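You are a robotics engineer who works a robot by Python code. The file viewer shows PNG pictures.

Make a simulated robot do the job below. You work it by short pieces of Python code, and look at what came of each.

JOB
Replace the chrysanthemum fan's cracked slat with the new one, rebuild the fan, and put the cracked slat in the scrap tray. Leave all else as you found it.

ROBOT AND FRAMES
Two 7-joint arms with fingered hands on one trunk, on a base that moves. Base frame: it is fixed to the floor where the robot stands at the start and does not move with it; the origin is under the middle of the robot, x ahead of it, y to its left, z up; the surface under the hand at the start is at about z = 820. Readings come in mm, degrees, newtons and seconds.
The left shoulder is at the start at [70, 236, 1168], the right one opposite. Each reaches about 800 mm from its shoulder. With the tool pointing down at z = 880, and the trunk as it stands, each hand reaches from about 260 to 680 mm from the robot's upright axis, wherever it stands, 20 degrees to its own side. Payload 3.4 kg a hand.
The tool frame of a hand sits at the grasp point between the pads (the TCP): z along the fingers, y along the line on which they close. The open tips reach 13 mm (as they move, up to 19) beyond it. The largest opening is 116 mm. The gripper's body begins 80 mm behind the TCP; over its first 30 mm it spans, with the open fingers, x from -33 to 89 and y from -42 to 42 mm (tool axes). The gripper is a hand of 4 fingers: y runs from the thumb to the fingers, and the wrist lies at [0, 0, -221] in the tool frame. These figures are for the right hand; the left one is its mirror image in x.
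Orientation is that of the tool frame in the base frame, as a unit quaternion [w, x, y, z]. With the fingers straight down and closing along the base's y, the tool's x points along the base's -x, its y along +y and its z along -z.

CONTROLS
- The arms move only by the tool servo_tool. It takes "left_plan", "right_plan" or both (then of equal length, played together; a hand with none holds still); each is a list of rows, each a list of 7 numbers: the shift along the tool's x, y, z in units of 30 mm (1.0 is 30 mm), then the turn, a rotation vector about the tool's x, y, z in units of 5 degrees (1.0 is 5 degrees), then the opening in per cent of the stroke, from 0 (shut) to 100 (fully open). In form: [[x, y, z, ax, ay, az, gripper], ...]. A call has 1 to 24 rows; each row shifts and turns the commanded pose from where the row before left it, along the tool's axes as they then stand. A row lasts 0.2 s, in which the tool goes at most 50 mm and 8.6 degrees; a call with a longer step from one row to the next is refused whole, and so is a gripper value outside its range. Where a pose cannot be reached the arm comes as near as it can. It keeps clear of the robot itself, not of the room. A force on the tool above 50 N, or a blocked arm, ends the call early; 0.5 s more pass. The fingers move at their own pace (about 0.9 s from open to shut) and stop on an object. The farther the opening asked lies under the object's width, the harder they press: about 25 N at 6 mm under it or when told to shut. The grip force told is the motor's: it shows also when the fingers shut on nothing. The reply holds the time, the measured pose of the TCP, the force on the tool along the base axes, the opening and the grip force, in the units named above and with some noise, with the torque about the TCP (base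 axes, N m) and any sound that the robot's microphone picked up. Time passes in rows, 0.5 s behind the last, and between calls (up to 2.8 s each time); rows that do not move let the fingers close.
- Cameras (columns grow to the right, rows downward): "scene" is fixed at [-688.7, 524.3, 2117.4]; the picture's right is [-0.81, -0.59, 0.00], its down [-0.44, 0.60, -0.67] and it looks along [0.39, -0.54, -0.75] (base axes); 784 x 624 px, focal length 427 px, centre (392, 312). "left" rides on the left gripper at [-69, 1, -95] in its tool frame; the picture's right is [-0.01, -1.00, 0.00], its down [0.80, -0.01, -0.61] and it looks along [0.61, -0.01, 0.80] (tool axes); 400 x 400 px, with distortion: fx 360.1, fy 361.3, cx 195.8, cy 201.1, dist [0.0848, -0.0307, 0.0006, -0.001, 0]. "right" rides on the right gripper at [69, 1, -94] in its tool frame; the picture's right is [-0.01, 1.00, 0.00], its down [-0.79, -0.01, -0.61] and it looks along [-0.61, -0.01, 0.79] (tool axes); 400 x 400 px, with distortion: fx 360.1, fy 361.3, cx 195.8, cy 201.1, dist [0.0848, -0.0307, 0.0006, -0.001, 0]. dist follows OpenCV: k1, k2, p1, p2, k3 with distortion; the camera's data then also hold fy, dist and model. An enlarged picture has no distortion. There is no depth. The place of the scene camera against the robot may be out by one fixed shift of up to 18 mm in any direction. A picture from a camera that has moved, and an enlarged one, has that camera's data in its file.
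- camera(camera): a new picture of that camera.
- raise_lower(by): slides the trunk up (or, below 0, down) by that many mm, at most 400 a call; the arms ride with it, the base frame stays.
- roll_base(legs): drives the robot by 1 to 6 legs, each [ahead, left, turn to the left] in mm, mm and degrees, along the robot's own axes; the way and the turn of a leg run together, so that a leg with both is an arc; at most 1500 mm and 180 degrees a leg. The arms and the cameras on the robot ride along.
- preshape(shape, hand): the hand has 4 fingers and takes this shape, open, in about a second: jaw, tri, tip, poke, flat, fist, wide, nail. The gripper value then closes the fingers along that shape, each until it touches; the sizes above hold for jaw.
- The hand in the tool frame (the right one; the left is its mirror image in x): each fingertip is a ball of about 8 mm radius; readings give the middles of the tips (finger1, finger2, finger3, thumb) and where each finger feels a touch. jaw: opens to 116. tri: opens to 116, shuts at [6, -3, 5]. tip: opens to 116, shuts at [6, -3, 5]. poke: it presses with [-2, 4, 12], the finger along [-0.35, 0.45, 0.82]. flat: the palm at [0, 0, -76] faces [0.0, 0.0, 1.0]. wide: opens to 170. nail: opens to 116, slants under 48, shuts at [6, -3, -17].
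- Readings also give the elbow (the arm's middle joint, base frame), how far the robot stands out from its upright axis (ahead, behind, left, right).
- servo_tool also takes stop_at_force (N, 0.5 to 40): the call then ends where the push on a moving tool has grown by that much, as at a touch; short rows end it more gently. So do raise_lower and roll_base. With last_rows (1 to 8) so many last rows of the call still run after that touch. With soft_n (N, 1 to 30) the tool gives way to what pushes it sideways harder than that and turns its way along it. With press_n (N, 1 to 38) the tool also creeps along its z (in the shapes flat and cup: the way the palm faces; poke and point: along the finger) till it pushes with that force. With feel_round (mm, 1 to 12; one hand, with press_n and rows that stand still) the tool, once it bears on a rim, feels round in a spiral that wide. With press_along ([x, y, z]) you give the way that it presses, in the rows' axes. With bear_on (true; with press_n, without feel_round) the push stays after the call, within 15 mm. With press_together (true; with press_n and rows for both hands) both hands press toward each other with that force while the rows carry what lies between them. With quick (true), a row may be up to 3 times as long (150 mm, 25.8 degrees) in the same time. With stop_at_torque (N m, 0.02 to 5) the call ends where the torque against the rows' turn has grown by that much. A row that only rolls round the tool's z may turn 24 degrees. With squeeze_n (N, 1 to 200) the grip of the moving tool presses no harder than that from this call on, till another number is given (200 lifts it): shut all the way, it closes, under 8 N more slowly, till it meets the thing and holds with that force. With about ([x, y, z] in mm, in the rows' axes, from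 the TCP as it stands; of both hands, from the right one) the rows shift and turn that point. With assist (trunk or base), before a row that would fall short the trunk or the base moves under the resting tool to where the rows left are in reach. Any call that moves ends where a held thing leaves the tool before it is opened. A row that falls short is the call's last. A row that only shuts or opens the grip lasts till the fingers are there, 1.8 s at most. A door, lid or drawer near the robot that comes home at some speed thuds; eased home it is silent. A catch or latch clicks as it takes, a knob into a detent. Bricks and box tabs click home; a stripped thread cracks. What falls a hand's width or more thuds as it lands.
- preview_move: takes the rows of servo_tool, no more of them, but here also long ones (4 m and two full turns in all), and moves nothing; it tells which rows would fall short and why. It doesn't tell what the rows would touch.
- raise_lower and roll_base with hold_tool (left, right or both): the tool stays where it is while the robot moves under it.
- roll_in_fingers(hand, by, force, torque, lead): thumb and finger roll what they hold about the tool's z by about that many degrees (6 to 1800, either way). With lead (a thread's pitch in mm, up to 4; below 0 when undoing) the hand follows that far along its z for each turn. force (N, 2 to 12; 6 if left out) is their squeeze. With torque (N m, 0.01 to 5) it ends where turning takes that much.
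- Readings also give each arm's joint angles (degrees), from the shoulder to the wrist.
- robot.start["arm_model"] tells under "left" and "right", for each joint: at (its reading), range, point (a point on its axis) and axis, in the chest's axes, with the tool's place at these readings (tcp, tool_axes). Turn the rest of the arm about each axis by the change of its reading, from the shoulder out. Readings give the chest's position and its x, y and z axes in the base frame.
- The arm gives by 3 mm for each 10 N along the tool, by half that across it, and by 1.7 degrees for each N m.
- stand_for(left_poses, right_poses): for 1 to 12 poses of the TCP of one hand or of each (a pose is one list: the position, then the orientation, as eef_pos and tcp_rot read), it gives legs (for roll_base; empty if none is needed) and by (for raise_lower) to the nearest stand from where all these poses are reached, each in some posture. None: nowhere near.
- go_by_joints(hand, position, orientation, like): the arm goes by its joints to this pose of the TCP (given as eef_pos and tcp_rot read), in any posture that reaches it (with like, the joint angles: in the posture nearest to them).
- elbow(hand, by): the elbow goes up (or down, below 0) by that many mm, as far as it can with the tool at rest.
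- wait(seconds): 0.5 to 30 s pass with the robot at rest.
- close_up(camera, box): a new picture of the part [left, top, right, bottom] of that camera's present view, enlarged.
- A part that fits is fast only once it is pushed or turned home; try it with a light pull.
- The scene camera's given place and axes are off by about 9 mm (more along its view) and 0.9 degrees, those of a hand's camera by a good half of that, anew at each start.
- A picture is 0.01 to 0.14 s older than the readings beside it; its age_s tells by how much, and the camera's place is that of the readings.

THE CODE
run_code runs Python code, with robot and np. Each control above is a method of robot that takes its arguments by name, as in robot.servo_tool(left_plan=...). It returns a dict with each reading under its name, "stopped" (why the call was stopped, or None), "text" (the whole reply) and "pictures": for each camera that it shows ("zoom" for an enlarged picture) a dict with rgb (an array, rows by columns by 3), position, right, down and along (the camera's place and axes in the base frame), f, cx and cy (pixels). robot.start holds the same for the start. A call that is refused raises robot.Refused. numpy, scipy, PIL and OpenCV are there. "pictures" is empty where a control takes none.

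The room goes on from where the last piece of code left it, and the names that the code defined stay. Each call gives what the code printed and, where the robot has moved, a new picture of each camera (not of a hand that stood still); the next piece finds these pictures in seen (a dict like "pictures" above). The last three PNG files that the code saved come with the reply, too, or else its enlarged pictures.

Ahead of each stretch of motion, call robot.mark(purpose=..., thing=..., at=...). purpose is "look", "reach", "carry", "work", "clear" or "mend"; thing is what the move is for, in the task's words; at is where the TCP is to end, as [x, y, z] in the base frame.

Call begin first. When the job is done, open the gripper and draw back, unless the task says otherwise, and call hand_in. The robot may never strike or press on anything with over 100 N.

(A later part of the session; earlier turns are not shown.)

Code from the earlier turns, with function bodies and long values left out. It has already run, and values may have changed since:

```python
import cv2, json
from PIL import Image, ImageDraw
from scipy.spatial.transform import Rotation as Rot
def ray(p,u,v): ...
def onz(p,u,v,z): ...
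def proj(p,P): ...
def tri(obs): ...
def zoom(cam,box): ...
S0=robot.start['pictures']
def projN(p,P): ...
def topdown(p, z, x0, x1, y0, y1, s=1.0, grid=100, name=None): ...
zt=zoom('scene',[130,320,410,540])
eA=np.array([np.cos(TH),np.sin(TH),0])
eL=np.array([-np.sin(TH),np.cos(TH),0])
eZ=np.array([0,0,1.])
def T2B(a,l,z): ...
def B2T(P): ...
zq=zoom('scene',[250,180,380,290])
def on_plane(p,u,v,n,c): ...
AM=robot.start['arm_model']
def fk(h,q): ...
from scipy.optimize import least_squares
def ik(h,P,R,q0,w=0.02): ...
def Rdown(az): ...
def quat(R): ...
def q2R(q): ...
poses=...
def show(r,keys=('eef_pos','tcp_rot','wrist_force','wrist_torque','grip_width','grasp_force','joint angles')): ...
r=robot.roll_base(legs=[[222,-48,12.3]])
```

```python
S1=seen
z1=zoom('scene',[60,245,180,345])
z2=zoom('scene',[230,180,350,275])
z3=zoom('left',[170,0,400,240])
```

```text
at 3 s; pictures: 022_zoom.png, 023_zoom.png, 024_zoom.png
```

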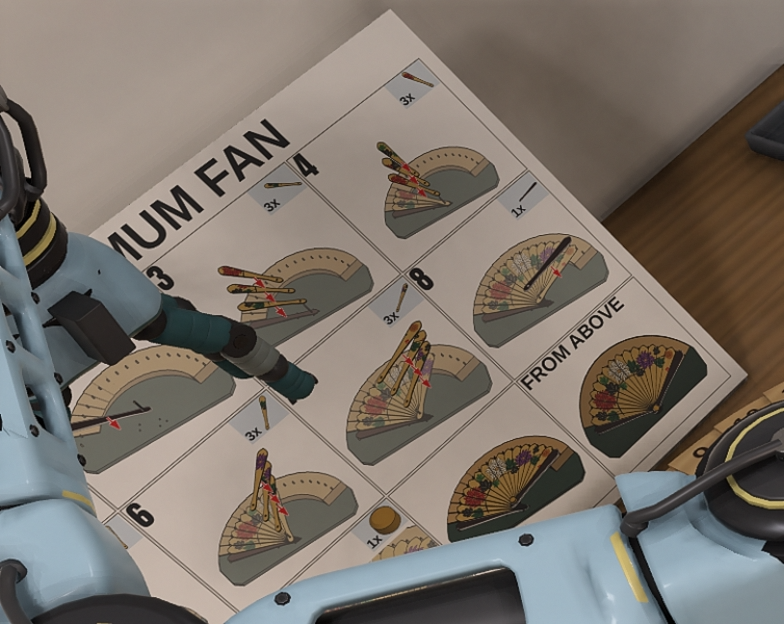

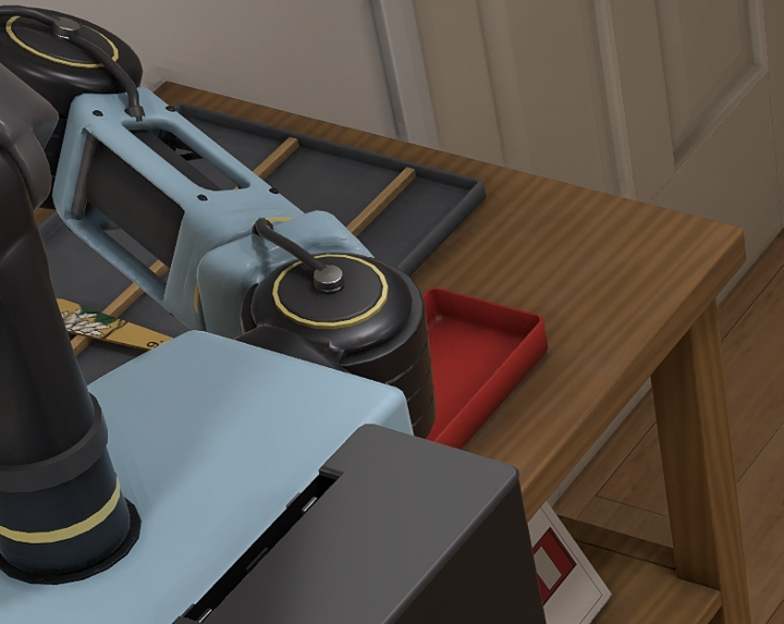

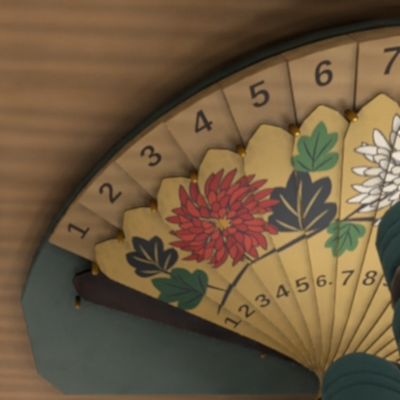

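```python
from scipy.spatial.transform import Slerp
ST={'r':r}; GR={'left':100.,'right':100.}
def pose(h): 
    r=ST['r'];return np.array(r[h+'_eef_pos'],float),q2R(r[h+'_tcp_rot'])
def RT(az,tilt=0,roll=0):
    # tool down, tool x at table azimuth az; tilt: tool z leans toward tool x; roll about tool x
    return Rdown(az+12.6)@Rot.from_euler('y',tilt,degrees=True).as_matrix()@Rot.from_euler('x',roll,degrees=True).as_matrix()
def rows_from(P0,R0,seq):
    rows=[];P,R=P0,R0
    for Pn,Rn,g in seq:
        d=R.T@(Pn-P)/30;w=np.degrees(Rot.from_matrix(R.T@Rn).as_rotvec())/5
        rows.append([float(v) for v in (*d,*w,np.clip(g,0,100))]);P,R=Pn,Rn
    return rows
def dense(P0,R0,g0,wps,blend=25):
    # polyline through the waypoints, corners rounded; returns dense samples
    Ps=[P0]+[np.array(w[0],float) for w in wps];Rs=[R0]+[w[1] for w in wps];Gs=[g0]+[w[2] for w in wps]
    L=[max(np.linalg.norm(Ps[i+1]-Ps[i]),np.degrees(Rot.from_matrix(Rs[i].T@Rs[i+1]).magnitude())*5.6,1e-3) for i in range(len(wps))]
    s=np.r_[0,np.cumsum(L)];t=np.linspace(0,s[-1],600)
    P=np.stack([np.interp(t,s,[p[k] for p in Ps]) for k in range(3)],1);G=np.interp(t,s,Gs)
    Q=Slerp(s,Rot.from_matrix(np.array(Rs)))(t).as_quat()
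    for i in range(1,len(Q)):
        if Q[i]@Q[i-1]<0:Q[i]*=-1
    k=int(blend/s[-1]*600) if len(wps)>1 else 0
    k=min(k,150)
    if k>1:
        def sm(X):
            Xp=np.r_[2*X[0]-X[k:0:-1],X,2*X[-1]-X[-2:-k-2:-1]];ker=np.ones(2*k+1)/(2*k+1)
            return np.stack([np.convolve(Xp[:,j],ker,'valid') for j in range(X.shape[1])],1)
        P=sm(P);Q=sm(Q)
    return P,Q,G,s[-1]
def ease(n,a=0.22):
    u=(np.arange(n)+.5)/n;v=np.minimum(1,np.minimum(u,1-u)/a+0.12);return np.cumsum(v)/v.sum()
def plan(h,wps,n=None,v=40,blend=25):
    P0,R0=pose(h);P,Q,G,L=dense(P0,R0,GR[h],wps,blend)
    if n is None:
        n=1
        while np.diff(np.r_[0,ease(n)]).max()*L>v:n+=1
    idx=ease(n)*599;x=np.arange(600)
    f=lambda X:np.stack([np.interp(idx,x,X[:,j]) for j in range(X.shape[1])],1)
    seq=list(zip(f(P),Rot.from_quat(f(Q)).as_matrix(),np.interp(idx,x,G)))
    return rows_from(P0,R0,seq)
def brief(r,hs=('right',)):
    for h in hs:
        R=q2R(r[h+'_tcp_rot']);az=np.degrees(np.arctan2(R[1,0],R[0,0]))-12.6
        print(h,'T',B2T(np.array(r[h+'_eef_pos'])),'az %.1f'%az,'zax',R[:,2].round(3),'F',r[h+'_wrist_force'],'w',r[h+'_grip_width'],'gf',r[h+'_grasp_force'],'q',r[h+'_joint angles'])
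    ex=[l for l in r['text'].split('\n') if not l.startswith(('left_','right_','t:','trunk travel','robot x','stands out','chest ')) or 'touch' in l]
    print('t',r['t'],'stopped:',r['stopped'],ex if ex else '')
def servo(left=None,right=None,quiet=False,**kw):
    n=len(left if left is not None else right)
    k=int(np.ceil(n/24));cuts=np.linspace(0,n,k+1).astype(int)
    for i in range(k):
        a={}
        if left is not None:a['left_plan']=left[cuts[i]:cuts[i+1]];GR['left']=a['left_plan'][-1][6]
        if right is not None:a['right_plan']=right[cuts[i]:cuts[i+1]];GR['right']=a['right_plan'][-1][6]
        r=robot.servo_tool(**a,**kw);ST['r']=r
        if r['stopped']:break
    if not quiet:brief(r,[h for h,x in(('left',left),('right',right)) if x is not None])
    return r
def go(left=None,right=None,v=40,blend=25,**kw):
    n=max(len(plan(h,w,v=v,blend=blend)) for h,w in(('left',left),('right',right)) if w)
    return servo(plan('left',left,n,blend=blend) if left else None,plan('right',right,n,blend=blend) if right else None,**kw)
def mark(p,thing,P): robot.mark(purpose=p,thing=thing,at=[float(round(x,1)) for x in P])
wr=[(T2B(530,-40,1020),RT(-50),60)]
wl=[(T2B(454,190,985),RT(-90,22),100)]
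pr=plan('right',wr,v=46);pl=plan('left',wl,len(pr));print(len(pr))
print(robot.preview_move(left_plan=pl,right_plan=pr)['text'])
```

```text
20
left hand would fall short: row 17, 18, 19 (row 17: joint 4 at its end (1 is at the shoulder); short by 12.0 mm and 4.0 degrees; the last pose is in reach with the trunk moved by -100.0 mm; with assist the robot looks for a place from which the rows are in reach)
left fingertips at the last pose, as now bent (base frame): [[334.0, 284.0, 973.0], [342.0, 250.0, 987.0], [470.0, 279.0, 987.0], [463.0, 313.0, 973.0]]
right fingertips at the last pose, as now bent (base frame): [[500.0, 11.0, 1016.0], [470.0, 34.0, 1016.0], [550.0, 139.0, 1016.0], [580.0, 116.0, 1016.0]]
at 3 s; pictures: scene
```

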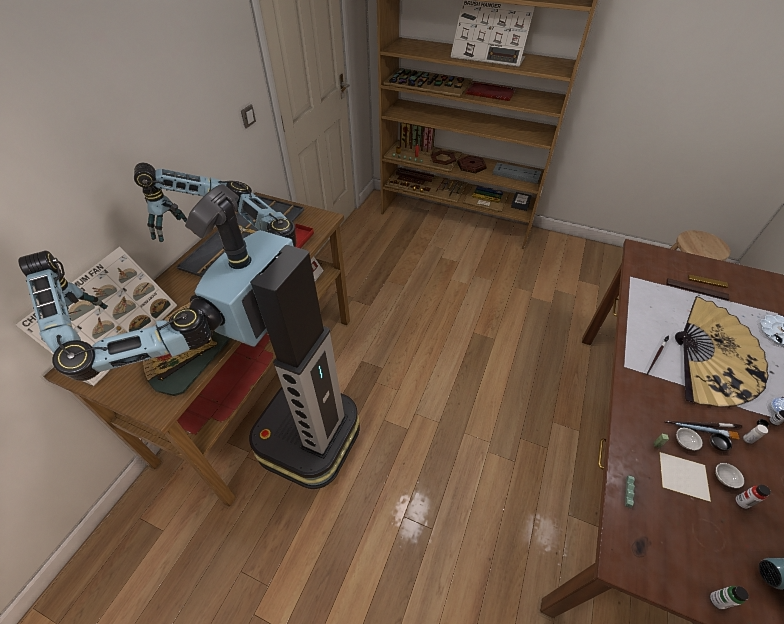

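```python
wl=[(T2B(512,200,975),RT(-110,24),100)]
pr=plan('right',wr,v=46);pl=plan('left',wl,len(pr));print(len(pr))
t=robot.preview_move(left_plan=pl,right_plan=pr)['text'];print(t)
if 'short' not in t:
    mark('reach','cap on the fan pin',wr[-1][0])
    r=servo(pl,pr)
```

```text
20
every row is in reach
left fingertips at the last pose, as now bent (base frame): [[393.0, 330.0, 962.0], [388.0, 295.0, 978.0], [519.0, 279.0, 978.0], [524.0, 313.0, 962.0]]
right fingertips at the last pose, as now bent (base frame): [[500.0, 11.0, 1016.0], [470.0, 34.0, 1016.0], [550.0, 139.0, 1016.0], [580.0, 116.0, 1016.0]]
left T [511.91 199.33 974.5 ] az -110.0 zax [-0.05 -0.4  -0.92] F [0.1, -0.1, 0.1] w 116.0 gf 0.1 q [85.6, 98.2, -83.5, 133.8, -65.3, 84.5, 15.3]
right T [ 529.16  -42.56 1020.5 ] az -49.8 zax [ 0.  0. -1.] F [-0.2, -0.2, 0.5] w 70.4 gf 0.1 q [96.6, 12.8, -81.6, 112.6, -80.4, 96.5, 60.2]
t 7.9 stopped: None ["left joints allow a turn about the tool's z of: [180.0, -150.0]", "right joints allow a turn about the tool's z of: [110.0, -230.0]"]
at 8 s; pictures: scene, right, left
```

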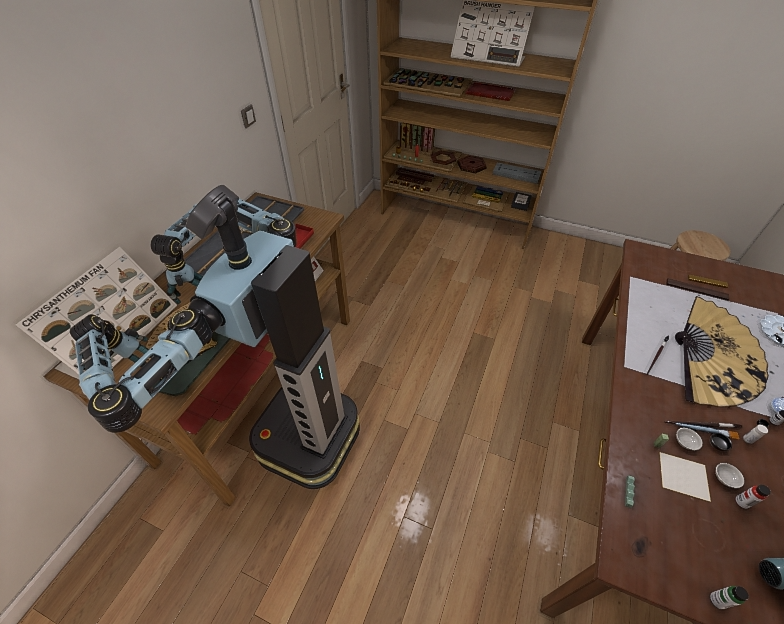

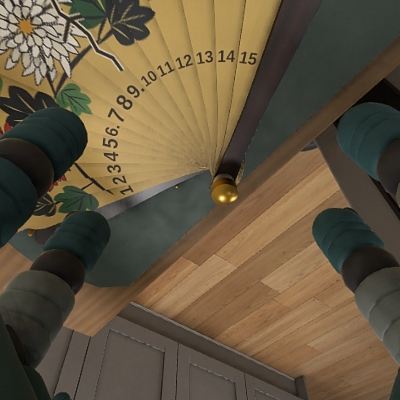

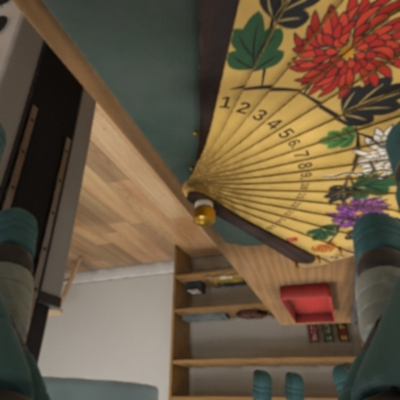

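```python
S2=seen
zl=zoom('left',[168,165,236,233]);zr=zoom('right',[190,145,258,213])
def big(p,name,s=2,rot=False):
    I=Image.fromarray(p['rgb']).resize((int(p['rgb'].shape[1]*s),int(p['rgb'].shape[0]*s)),Image.BICUBIC)
    d=ImageDraw.Draw(I)
    for k in range(0,p['rgb'].shape[1],50):
        d.line([((k+.5)*s,0),((k+.5)*s,8)],fill=(0,255,255));d.text(((k+.5)*s+2,8),str(k),fill=(0,255,255))
        d.line([(0,(k+.5)*s),(8,(k+.5)*s)],fill=(0,255,255));d.text((10,(k+.5)*s),str(k),fill=(0,255,255))
    if name:I.save(name)
    return I
big(zl,'a.png');big(zr,'b.png')
zl2=zoom('left',[190,150,340,300]);big(zl2,'c.png')
print({a:b for a,b in zl.items() if a!='rgb'})
```

```text
{'position': array([ 467. ,  406.6, 1032.6]), 'right': array([ 0.99, -0.12, -0.  ]), 'down': array([-0.06, -0.48,  0.88]), 'along': array([-0.11, -0.87, -0.48]), 'f': 2120.2, 'cx': 163.5, 'cy': 212.2, 'age_s': 0.047}
at 8 s; pictures: a.png, b.png, c.png
```

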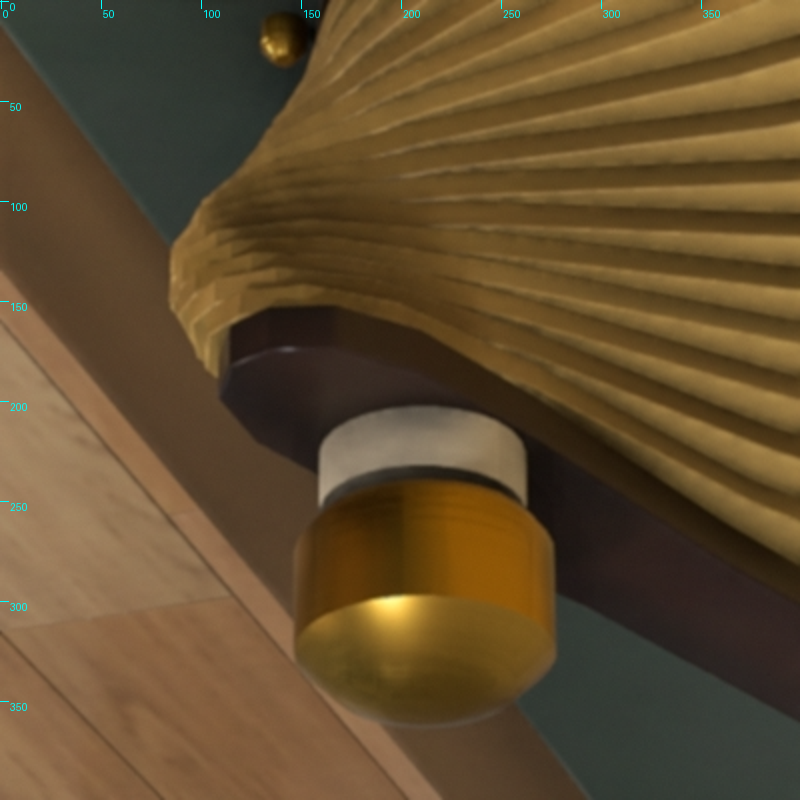

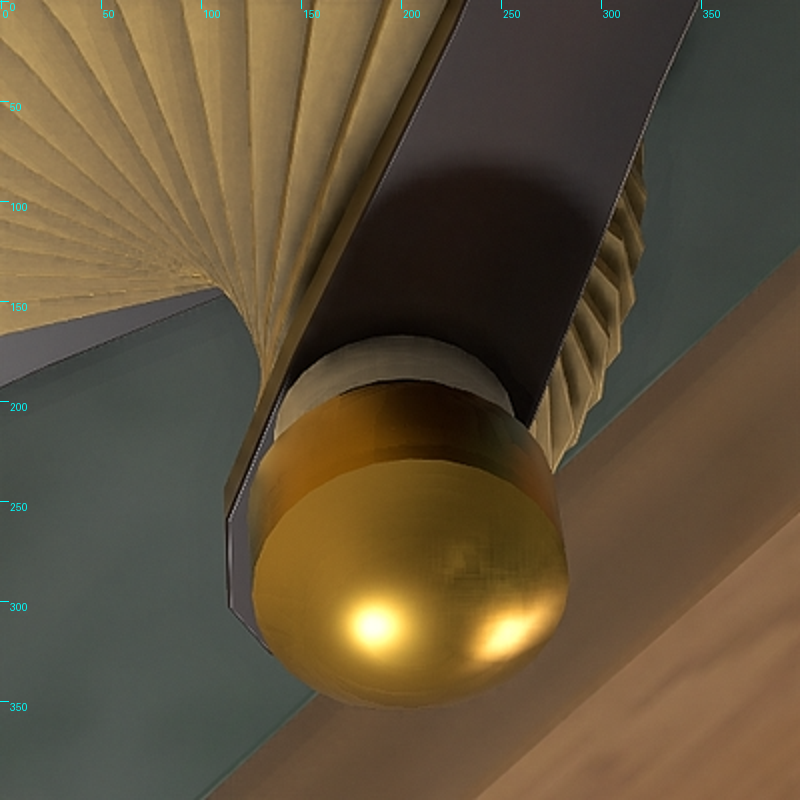

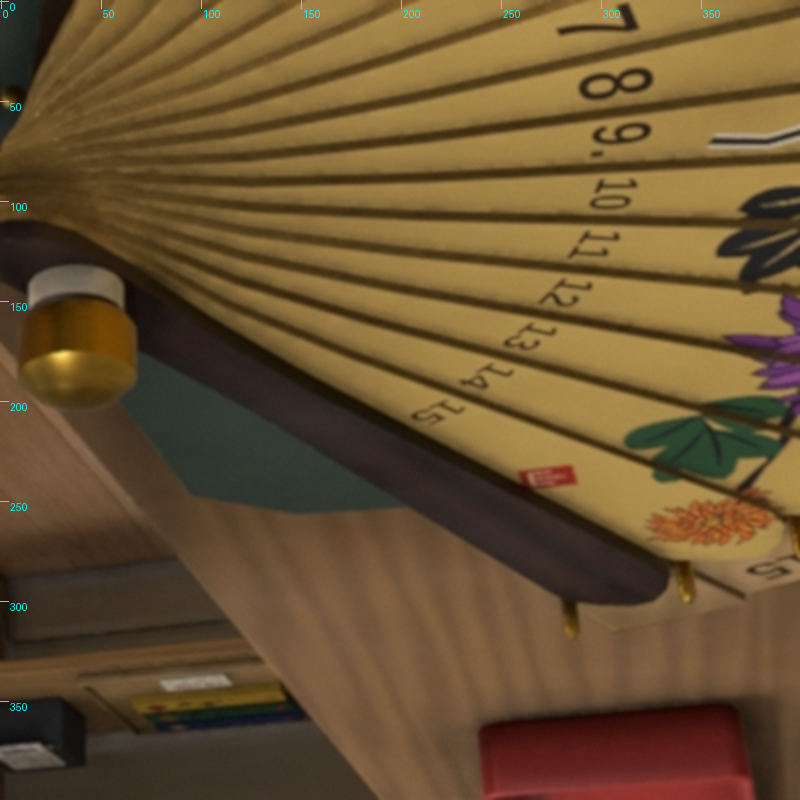

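```python
P,e=tri([(zl,212.3,329.5),(zr,205,291)]);print('cap top',P,B2T(P),e)
dl=(P-zl['position'])@zl['along'];dr=(P-zr['position'])@zr['along'];print(dl,dr,'dia',131*dl/zl['f'],158*dr/zr['f'],'washer',104*(dl+6)/zl['f'])
def circ(C,r,n=60): 
    a=np.linspace(0,2*np.pi,n);return np.array(C)+np.stack([r*np.cos(a),r*np.sin(a),0*a],1)
def overlay(p,curves,name,s=2,cols=None):
    I=big(p,None,s);d=ImageDraw.Draw(I)
    cs=cols or [(0,255,0),(255,0,0),(0,200,255),(255,0,255),(255,255,0)]
    for i,c in enumerate(curves):
        u,v=projN(p,np.array(c,float));d.line([((a+.5)*s,(b+.5)*s) for a,b in zip(u,v)],fill=cs[i%len(cs)],width=1)
    if name:I.save(name)
    return I
# heights along the near side, from the left view
o=zl['position'];hd=(o-P)*[1,1,0];hd/=np.linalg.norm(hd)
def hz(p,u,v,C,rad):
    o=p['position'];hd=(o-C)*[1,1,0];hd/=np.linalg.norm(hd)
    return on_plane(p,u,v,hd,(C+hd*rad)@hd)[2]
print('cap top',hz(zl,212,297,P,9),'cap bot',hz(zl,212,239.5,P,9),'wash top',hz(zl,212,232,P,7.4),'wash bot',hz(zl,212,202.5,P,7.4))
print('cap top',hz(zr,203,229,P,9),'cap bot',hz(zr,203,190,P,9),'wash bot',hz(zr,200,167,P,7.4))
zr2=zoom('right',[100,0,330,230])
def topT(p,z,a0,a1,l0,l1,s=4,grid=20,name=None,C=None,az=0):
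    # top view in a frame with origin C (table coords) and first axis at table azimuth az; up = first axis
    C=np.zeros(2) if C is None else np.array(C[:2]);c,sn=np.cos(np.radians(az)),np.sin(np.radians(az))
    H=int((a1-a0)*s);W=int((l1-l0)*s)
    U=np.repeat((a1-(np.arange(H)+.5)/s)[:,None],W,1);V=np.repeat((l1-(np.arange(W)+.5)/s)[None],H,0)
    A=C[0]+c*U-sn*V;L=C[1]+sn*U+c*V
    Pw=A[...,None]*eA+L[...,None]*eL+z*eZ
    u,v=projN(p,Pw)
    im=cv2.remap(np.ascontiguousarray(p['rgb']),u.astype('f4'),v.astype('f4'),cv2.INTER_CUBIC)
    if not grid: 
        if name:Image.fromarray(im).save(name)
        return im
    I=Image.fromarray(im);d=ImageDraw.Draw(I,'RGBA')
    for x in np.arange(np.ceil(a0/grid)*grid,a1,grid):
        d.line([(0,(a1-x)*s),(W,(a1-x)*s)],fill=(0,255,255,90));d.text((2,(a1-x)*s),str(int(x)),fill=(255,255,255))
    for y in np.arange(np.ceil(l0/grid)*grid,l1,grid):
        d.line([((l1-y)*s,0),((l1-y)*s,H)],fill=(0,255,255,90));d.text(((l1-y)*s+2,2),str(int(y)),fill=(255,255,255))
    if name:I.save(name)
    return I
PIN=B2T(P)
topT(zr2,868,-30,130,-130,60,5,20,'a.png',C=PIN)
topT(zl2,868,-30,200,-230,40,4,20,'b.png',C=PIN)
topT(z3,840,-60,260,-40,260,3,20,'c.png',C=PIN)
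```

```text
cap top [438.75 114.57 891.81] [453.18  16.1  891.81] [0.31, 0.31]
324.8393619101725 275.84822761847425 dia 20.070727483366003 20.532350291477332 washer 16.228324515922054
cap top 890.5581272095362 cap bot 880.7976181754325 wash top 878.6418050244578 wash bot 873.4722642584707
cap top 891.1158310726202 cap bot 882.244914106073 wash bot 874.274003568278
at 8 s; pictures: a.png, b.png, c.png
```

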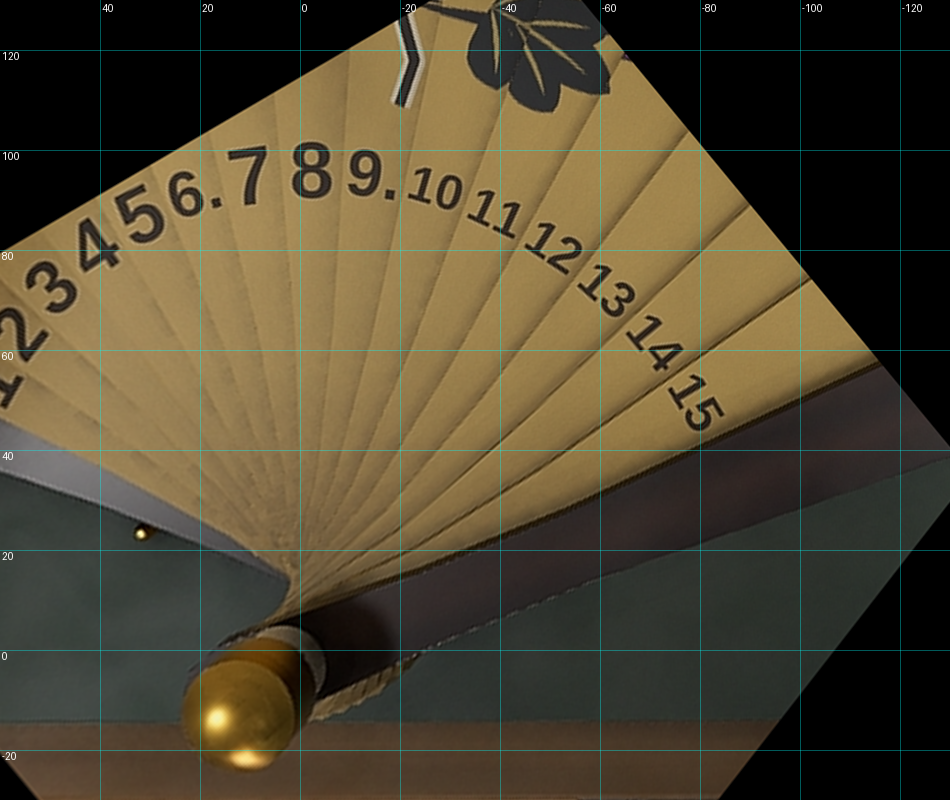

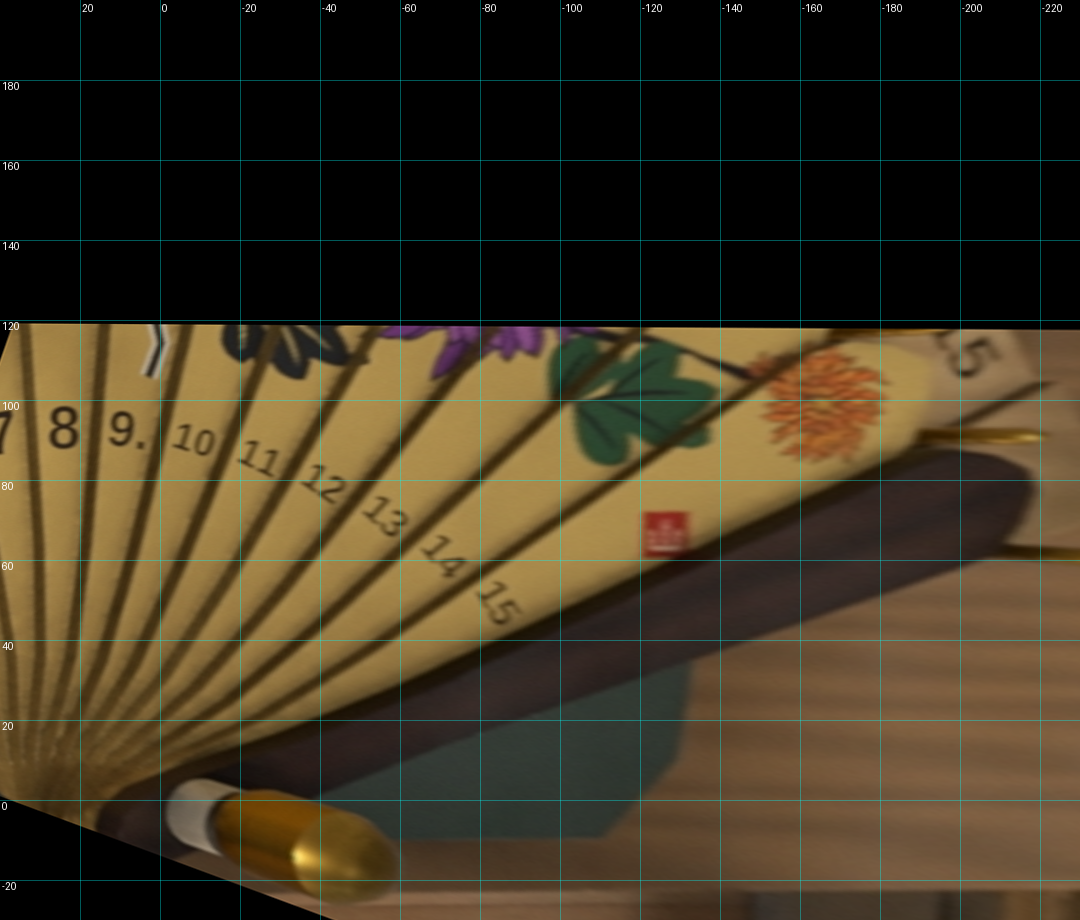

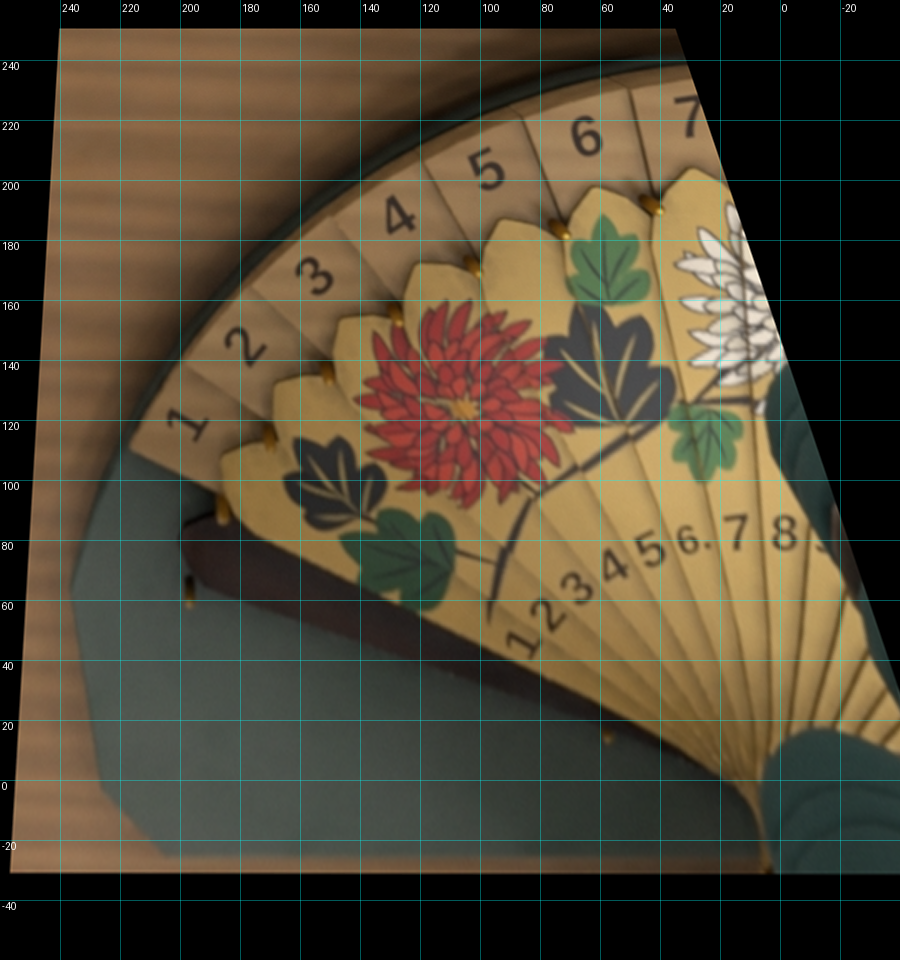

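```python
CAP=P.copy()
def pre(h,shape):
    r=robot.preshape(shape=shape,hand=h);ST['r']=r;GR[h]=100.;print(r[h+'_shape'],r[h+'_grip_width'],r[h+'_fingertips']);return r
R=RT(-72);tgt=CAP+[0,0,40]-R@np.array([6,-3,0])
mark('reach','cap on the fan pin',tgt)
pre('right','tri')
pr=plan('right',[(tgt,R,34)],v=25)
t=robot.preview_move(right_plan=pr)['text'];print(t)
if 'short' not in t:
    r=servo(right=pr);print(r['right_fingertips'])
```

```text
tri 115.0 [[18.7, 66.2, 4.8], [-18.7, 65.7, 5.3], [-19.0, -65.4, 4.2], [19.1, -65.4, 5.5]]
every row is in reach
right fingertips at the last pose, as now bent (base frame): [[385.0, 69.0, 927.0], [366.0, 102.0, 927.0], [480.0, 169.0, 928.0], [498.0, 136.0, 928.0]]
right T [447.63  21.78 931.7 ] az -71.9 zax [-0. -0. -1.] F [-0.8, -0.3, 0.9] w 35.6 gf 0.1 q [91.1, -3.8, -93.0, 112.5, -90.2, 86.6, 97.7]
t 10.8 stopped: None ["right joints allow a turn about the tool's z of: [70.0, -270.0]"]
[[19.1, 23.9, 4.5], [-19.1, 23.9, 3.8], [-18.7, -24.3, 3.9], [19.4, -25.6, 3.5]]
at 11 s; pictures: scene, right
```

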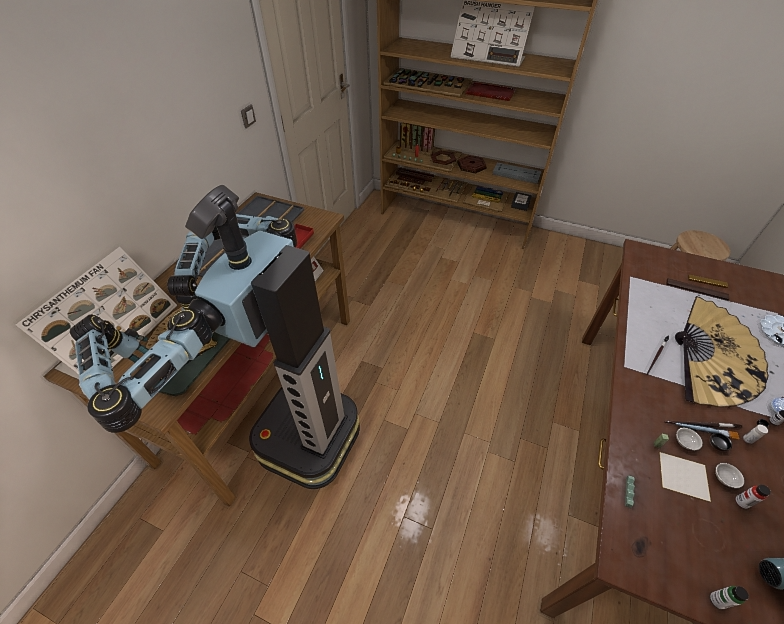

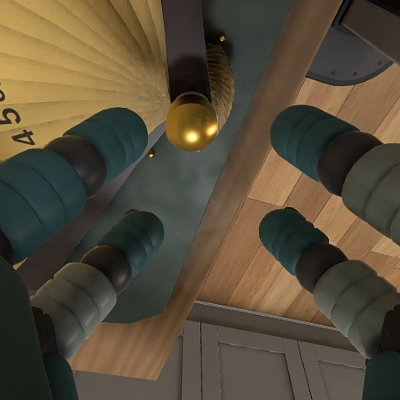

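```python
def cam(c): return robot.camera(camera=c)['pictures'][c]
def tips(h='right'):
    P,R=pose(h);return [P+R@np.array(t) for t in ST['r'][h+'_fingertips']]
def ball(p,C,r=8):
    d=C-p['position'];d/=np.linalg.norm(d);u=np.cross(d,[0.3,0.2,1]);u/=np.linalg.norm(u);w=np.cross(d,u)
    a=np.linspace(0,2*np.pi,40);return C+r*(np.cos(a)[:,None]*u+np.sin(a)[:,None]*w)
def zat(c,P,half=34,p=None):
    p=p or cam(c);u,v=proj(p,P)
    u=np.clip(u,half,400-half);v=np.clip(v,half,400-half)
    return zoom(c,[u-half,v-half,u+half,v+half])
zr3=zoom('right',[90,60,330,300]);zl3=zoom('left',[130,170,290,330])
overlay(zr3,[ball(zr3,t) for t in tips()]+[circ(CAP,10)],'a.png')
overlay(zl3,[ball(zl3,t) for t in tips()]+[circ(CAP,10)],'b.png')
zr4=zat('right',CAP,40);big(zr4,'c.png')
```

```text
at 11 s; pictures: a.png, b.png, c.png
```

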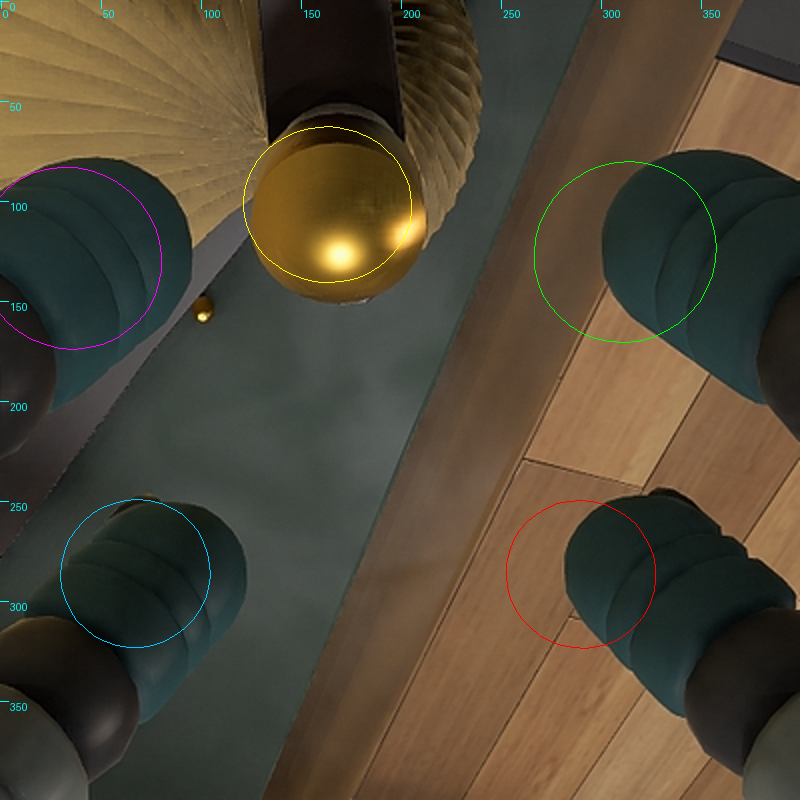

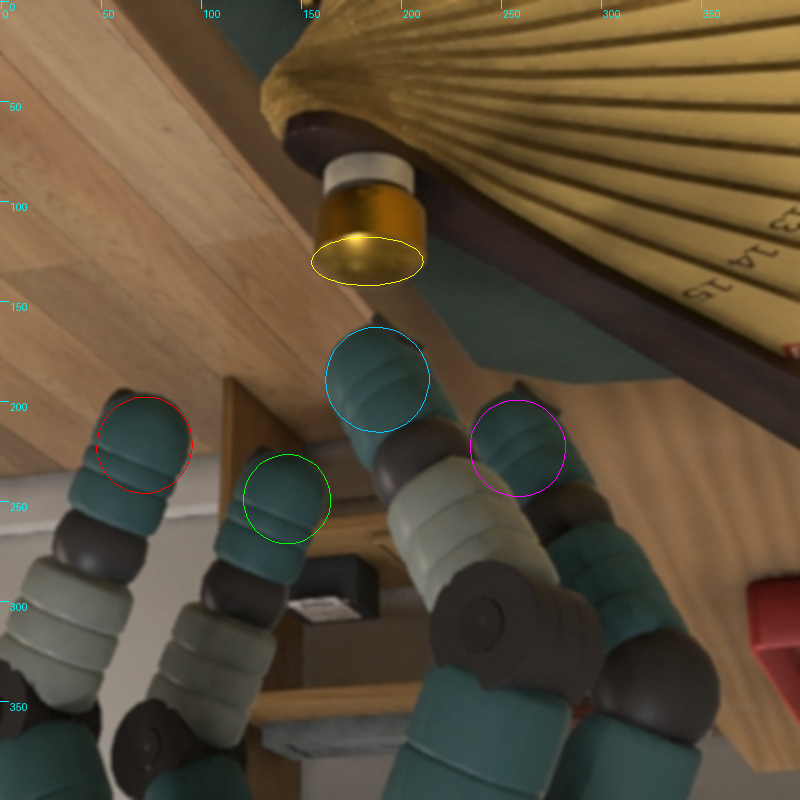

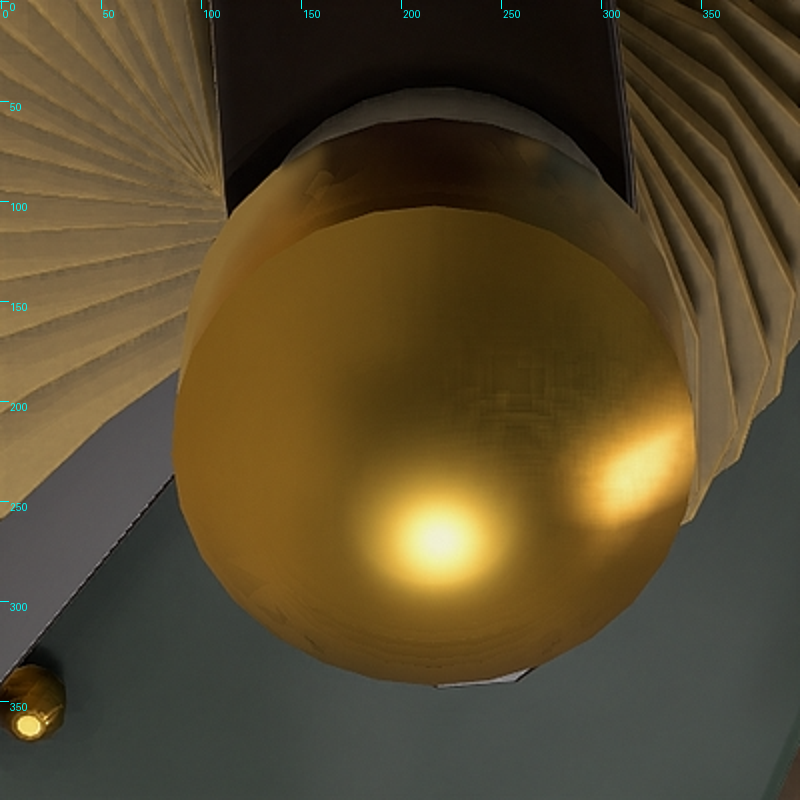

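```python
CAL={'right':np.zeros(6),'left':np.zeros(6)}
def cor(p,h,c=None):
    c=CAL[h] if c is None else c
    M=np.stack([p['right'],p['down'],p['along']],1)
    U,_,Vt=np.linalg.svd(M);M=U@Vt
    q=dict(p);q['position']=np.array(p['position'])+M@c[:3];M2=M@Rot.from_rotvec(np.radians(c[3:])).as_matrix()
    q['right'],q['down'],q['along']=M2.T;return q
D=lambda pts:[(a/2-.5,b/2-.5) for a,b in pts]
tp=tips()
balls=[('right',zr3,tp[0],D([(602,240),(700,149),(625,318),(630,178)])),('right',zr3,tp[3],D([(191,250),(95,157),(165,185),(170,320)])),
('right',zr3,tp[1],D([(565,563),(640,495),(585,515),(580,612)])),('right',zr3,tp[2],D([(247,572),(175,502),(228,522),(232,620)])),
('left',zl3,tp[1],D([(90,440),(140,395),(187,440)])),('left',zl3,tp[0],D([(280,452),(324,495),(237,488)])),('left',zl3,tp[2],D([(326,372),(365,323)])),('left',zl3,tp[3],D([(470,440),(510,395)]))]
rings=[('right',zr4,D([(173,445),(695,440),(435,206),(435,685)])),('right',zr,D([(253,590),(569,578),(410,459),(405,707)])),('left',zl,D([(294,655),(556,650),(425,594),(425,725)]))]
def ringres(q,C,r,pts):
    u,v=projN(q,circ(C,r,720));d=(C-q['position'])@q['along'];out=[];cu,cv=u.mean(),v.mean()
    for a,b in pts:
        k=np.argmin((u-a)**2+(v-b)**2);k=min(max(k,1),718);t=np.array([u[k+1]-u[k-1],v[k+1]-v[k-1]]);n=np.array([t[1],-t[0]])/np.linalg.norm(t)
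        if n@[u[k]-cu,v[k]-cv]<0:n=-n
        out.append((n@[a-u[k],b-v[k]])*d/q['f'])
    return out
def f(x):
    c={'right':x[:6],'left':x[6:12]};C=x[12:15];res=[]
    for h,p,Tp,pts in balls:
        q=cor(p,h,c[h])
        for a,b in pts:
            o,d=ray(q,a,b);res.append((np.linalg.norm(np.cross(Tp-o,d))-x[15])/0.5)
    for h,p,pts in rings: res+=[v/0.4 for v in ringres(cor(p,h,c[h]),C,x[16],pts)]
    res+=list(x[:3]/3)+list(x[3:6]/0.35)+list(x[6:9]/3)+list(x[9:12]/0.35)+[(x[16]-10)/0.2]
    return np.array(res)
s=least_squares(f,np.r_[np.zeros(12),CAP,8,10]);print(s.x,B2T(s.x[12:15]));print(s.fun)
CAL['right']=s.x[:6];CAL['left']=s.x[6:12];CAP=s.x[12:15]
P,R=pose('right');print('cap in tool',R.T@(CAP-P))
```

```text
[ -5.29  -0.92   3.93  -0.62   0.29   0.38  -0.29   1.59   1.95   0.06
   0.21   0.01 440.22 118.41 894.86   7.57  10.04] [455.45  19.53 894.86]
[-0.61  0.14  1.69 -0.47 -2.    0.44 -1.03  0.02 -1.28  0.93 -0.03 -1.26
  0.1  -0.18  0.37  0.53  0.92 -0.43  0.99  0.06  0.18  1.33 -0.78  0.19
 -0.45  0.63 -0.42  0.53  0.09  0.26  0.53 -0.49  0.02 -0.6  -0.36 -0.43
  1.23  1.49 -1.76 -0.31  1.31 -1.78  0.83  1.1  -0.1   0.53  0.65  0.16
  0.61  0.04  0.21]
cap in tool [ 4.53 -6.8  36.83]
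at 11 s; pictures: none, as the robot has not moved
```

```python
R=RT(-72);tgt=CAP+[0,0,-0.5]-R@np.array([19,-0.3,0])
mark('reach','cap on the fan pin',tgt)
r=go(right=[(tgt+[0,0,14],R,34),(tgt,R,30)],v=12,blend=8)
def look(Pw,hr=60,hl=50,curves=lambda q:[]):
    a=cor(zat('right',Pw,hr),'right');b=cor(zat('left',Pw,hl),'left')
    overlay(a,curves(a),'a.png');overlay(b,curves(b),'b.png');return a,b
a,b=look(CAP,110,60,lambda q:[ball(q,t,7.6) for t in tips()]+[circ(CAP,10)])
print(r['right_fingertips'])
```

```text
right T [449.95  36.73 895.3 ] az -72.2 zax [ 0.  0. -1.] F [-0.4, 0.1, -0.6] w 34.9 gf 0.1 q [88.3, -7.2, -97.9, 108.1, -94.2, 83.2, 97.3]
t 12.4 stopped: None ["right joints allow a turn about the tool's z of: [70.0, -270.0]"]
[[18.8, 25.2, 5.2], [-19.1, 23.9, 3.8], [-19.3, -23.7, 5.7], [18.9, -24.9, 3.9]]
at 12 s; pictures: scene, right, a.png, b.png
```

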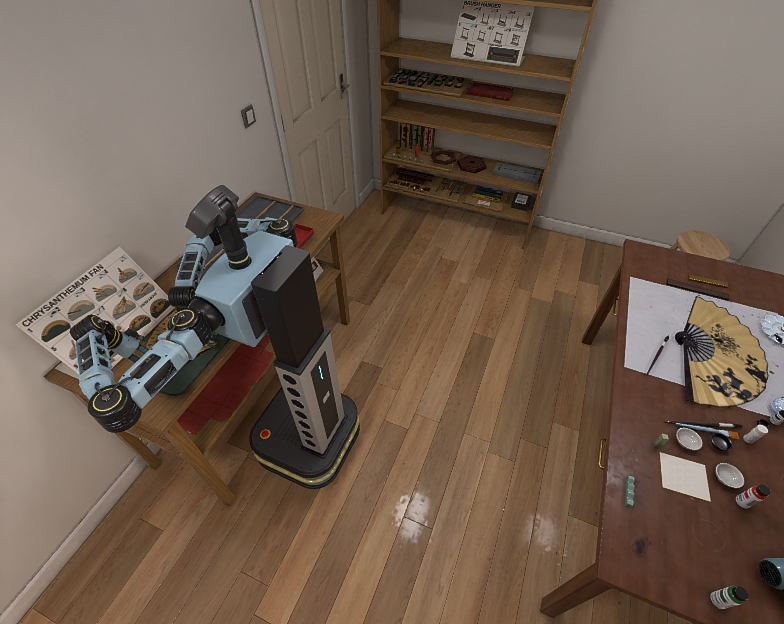

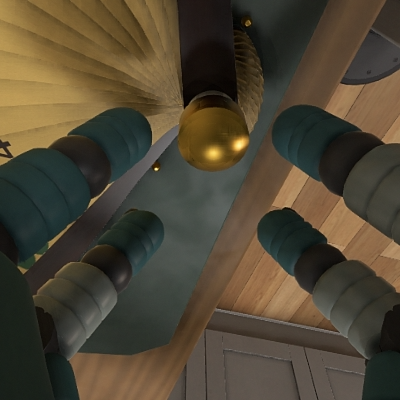

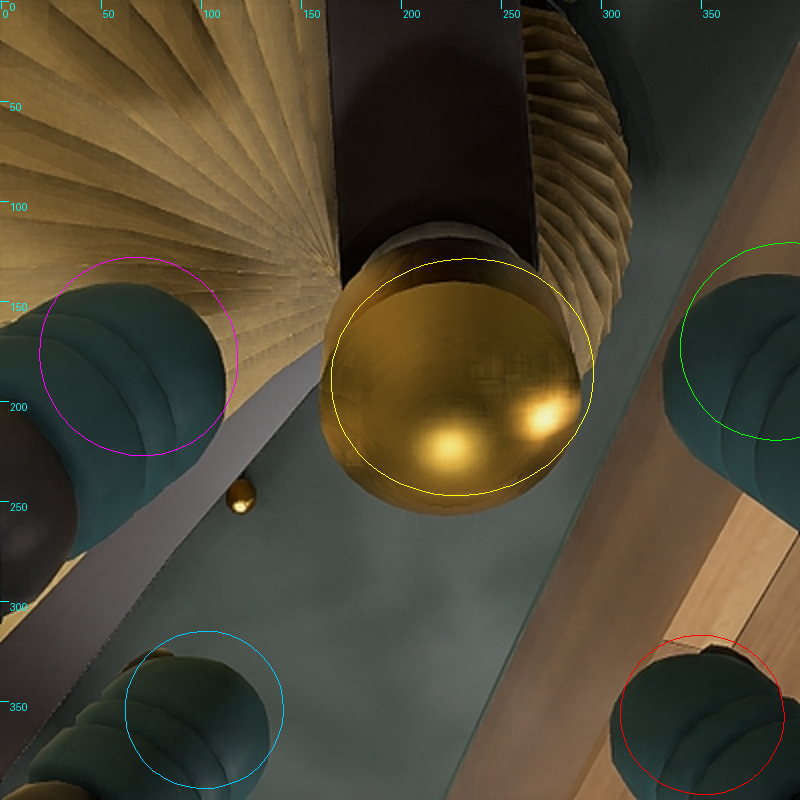

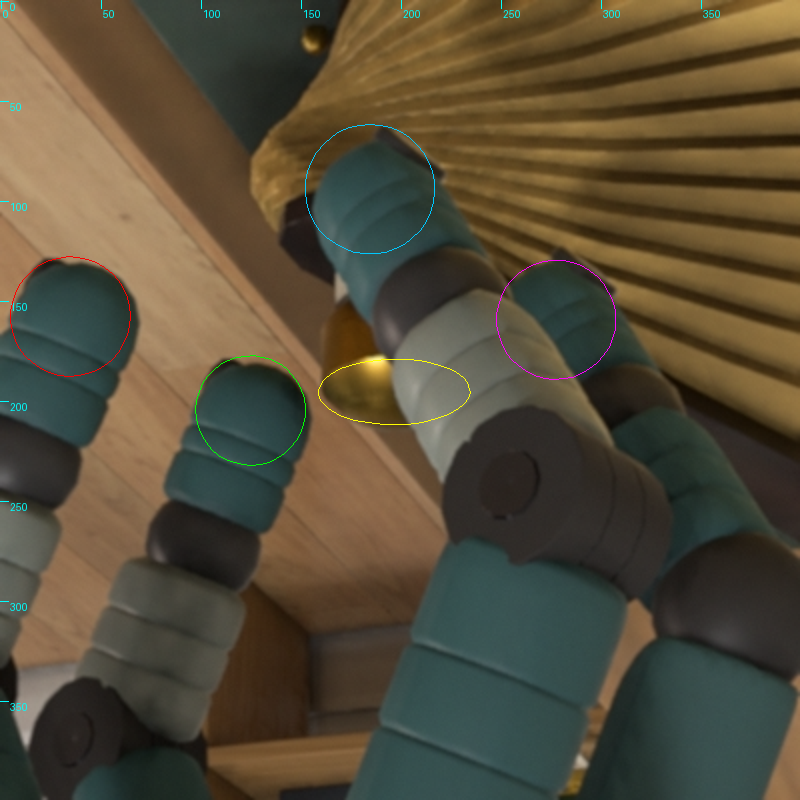

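```python
rs=[robot.camera(camera='right') for i in range(8)]
print(rs[0].keys()); print(rs[0]['text'])
for x in rs:
    p=x['pictures']['right'];print(p['position'],np.round(p['along']*1000,1).tolist(),np.round(p['right']*1000,1).tolist(),x.get('right_eef_pos'))
p=seen['right'];print(p['position'],np.round(p['along']*1000,1).tolist(),ST['r']['right_eef_pos'],ST['r']['right_tcp_rot'])
p=ST['r']['pictures'];print({k:v['position'] for k,v in p.items()})
```

```text
dict_keys(['stopped', 'text', 'taken', 'pictures'])
taken
[465.5  76.2 989.1] [-300.6, 527.0, -794.9] [-866.9, -498.4, -2.7] None
[465.5  76.2 989.1] [-300.6, 527.0, -794.9] [-866.9, -498.4, -2.7] None
[465.5  76.2 989.1] [-300.6, 527.0, -794.9] [-866.9, -498.4, -2.7] None
[465.5  76.2 989.1] [-300.6, 527.0, -794.9] [-866.9, -498.4, -2.7] None
[465.5  76.2 989.1] [-300.6, 527.0, -794.9] [-866.9, -498.4, -2.7] None
[465.5  76.2 989.1] [-300.6, 527.0, -794.9] [-866.9, -498.4, -2.7] None
[465.5  76.2 989.1] [-300.6, 527.0, -794.9] [-866.9, -498.4, -2.7] None
[465.5  76.2 989.1] [-300.6, 527.0, -794.9] [-866.9, -498.4, -2.7] None
[465.5  76.2 989.1] [-300.6, 527.0, -794.9] [431.1, 134.0, 895.3] [-0.001, 0.868, -0.497, 0.0]
{}
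at 12 s; pictures: none, as the robot has not moved
```

```python
def camM(p): return np.stack([p['right'],p['down'],p['along']],1)
def cit(p,P,q):
    R=q2R(q);print(R.T@(p['position']-np.array(P)),np.round((R.T@camM(p)).T*1000,1).tolist())
cit(S0['right'],robot.start['right_eef_pos'],robot.start['right_tcp_rot'])
cit(S1['right'],[792.0, -65.8, 1109.9],[0.0, -0.105, 0.994, -0.001])
cit(seen['right'],ST['r']['right_eef_pos'],ST['r']['right_tcp_rot'])
print(zr3['position'],zr3['along']*1000,zr3['right']*1000,T2B(447.63,21.78,931.7))
print(S2['right']['position'],S2['right']['along']*1000,S2['right']['right']*1000,T2B(529.16,-42.56,1020.5))
cit(S0['left'],robot.start['left_eef_pos'],robot.start['left_tcp_rot'])
cit(S1['left'],[623.9, 371.2, 1102.0],[-0.001, -0.105, 0.994, -0.001])
cit(cam('left'),ST['r']['left_eef_pos'],ST['r']['left_tcp_rot'])
for p in (zl,zl3,cam('left')):print(p['position'],p['along']*1000,p['right']*1000)
```

```text
[ 69.2   0.6 -93.4] [[-7.2, 999.9, -0.7], [-794.4, -6.2, -607.4], [-607.3, -3.8, 794.4]]
[ 67.72  -1.68 -95.18] [[-8.2, 1000.0, -0.3], [-794.8, -6.7, -606.9], [-606.8, -4.7, 794.8]]
[ 67.17  -0.57 -93.87] [[-9.0, 999.9, 1.0], [-795.6, -6.6, -605.9], [-605.9, -6.1, 795.5]]
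[ 467.8   58.9 1025.6] [-306.2  523.6 -795. ] [-864.1 -503.2    1.4] [432.1 118.9 931.7]
[ 580.8   31.3 1114.3] [-477.8  374.  -794.8] [-614.2 -789.2   -2. ] [ 525.7   73.9 1020.5]
[-67.61   2.   -94.54] [[-8.6, -1000.0, -1.8], [794.7, -5.7, -607.0], [607.0, -6.7, 794.7]]
[-68.73   0.86 -92.45] [[-9.5, -1000.0, 0.2], [795.2, -7.7, -606.2], [606.3, -5.6, 795.2]]
[-68.64   1.07 -94.64] [[-8.0, -1000.0, 2.9], [796.8, -8.1, -604.1], [604.1, -2.4, 796.8]]
[ 467.   406.6 1032.6] [-105.9 -869.6 -482.3] [ 992.8 -119.7   -2. ]
[ 468.   406.7 1032.6] [-107.4 -869.1 -482.9] [ 992.6 -120.6   -3.6]
[ 467.9  406.9 1032.6] [-107.3 -869.1 -482.7] [ 992.7 -120.5   -3.6]
at 12 s; pictures: none, as the robot has not moved
```

```python
def still(g,n=1): return [[0,0,0,0,0,0,float(g)] for _ in range(n)]
def rel(h,dw,n,g=None):
    # straight shift by dw (base axes) in n equal rows
    P,R=pose(h);d=R.T@np.array(dw,float)/30/n
    return [[float(d[0]),float(d[1]),float(d[2]),0,0,0,float(GR[h] if g is None else g)] for _ in range(n)]
mark('work','cap on the fan pin',pose('right')[0]+[0,0,4])
r=servo(right=still(0),squeeze_n=18);print(r['right_fingertips'])
zl_a=zoom('left',[150,140,260,250])
r=servo(right=rel('right',[0,0,4],4)+still(0,2),stop_at_force=10);print(r['right_fingertips'])
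zl_b=zoom('left',[150,140,260,250])
Image.fromarray(np.hstack([zl_a['rgb'],zl_b['rgb']])).resize((1400,700),Image.BICUBIC).save('a.png')
```

```text
right T [449.85  36.75 895.4 ] az -72.2 zax [ 0.  0. -1.] F [0.4, 0.2, 0.1] w 13.1 gf 0.1 q [88.3, -7.2, -97.9, 108.1, -94.2, 83.2, 97.4]
t 13.8 stopped: None ['right_touch: [[20.4, 10.1, 5.1], -, -, [17.6, -10.3, 3.9]]', "right joints allow a turn about the tool's z of: [70.0, -270.0]"]
[[19.7, 16.9, 4.8], [-19.5, 12.0, 4.8], [-18.9, -8.4, 5.5], [18.9, -16.7, 4.4]]
right T [450.13  37.1  898.  ] az -72.3 zax [ 0.  0. -1.] F [-1.3, -1.0, -1.2] w 11.4 gf 18.5 q [88.5, -7.2, -97.6, 108.2, -93.9, 83.4, 97.5]
t 15.2 stopped: None ['right_touch: [[18.8, 9.0, 4.1], -, -, [18.8, -9.3, 3.6]]', "right joints allow a turn about the tool's z of: [70.0, -270.0]"]
[[19.5, 14.0, 3.9], [-19.0, 5.5, 3.6], [-19.5, -3.9, 3.7], [18.3, -14.4, 3.3]]
at 15 s; pictures: scene, right, a.png
```

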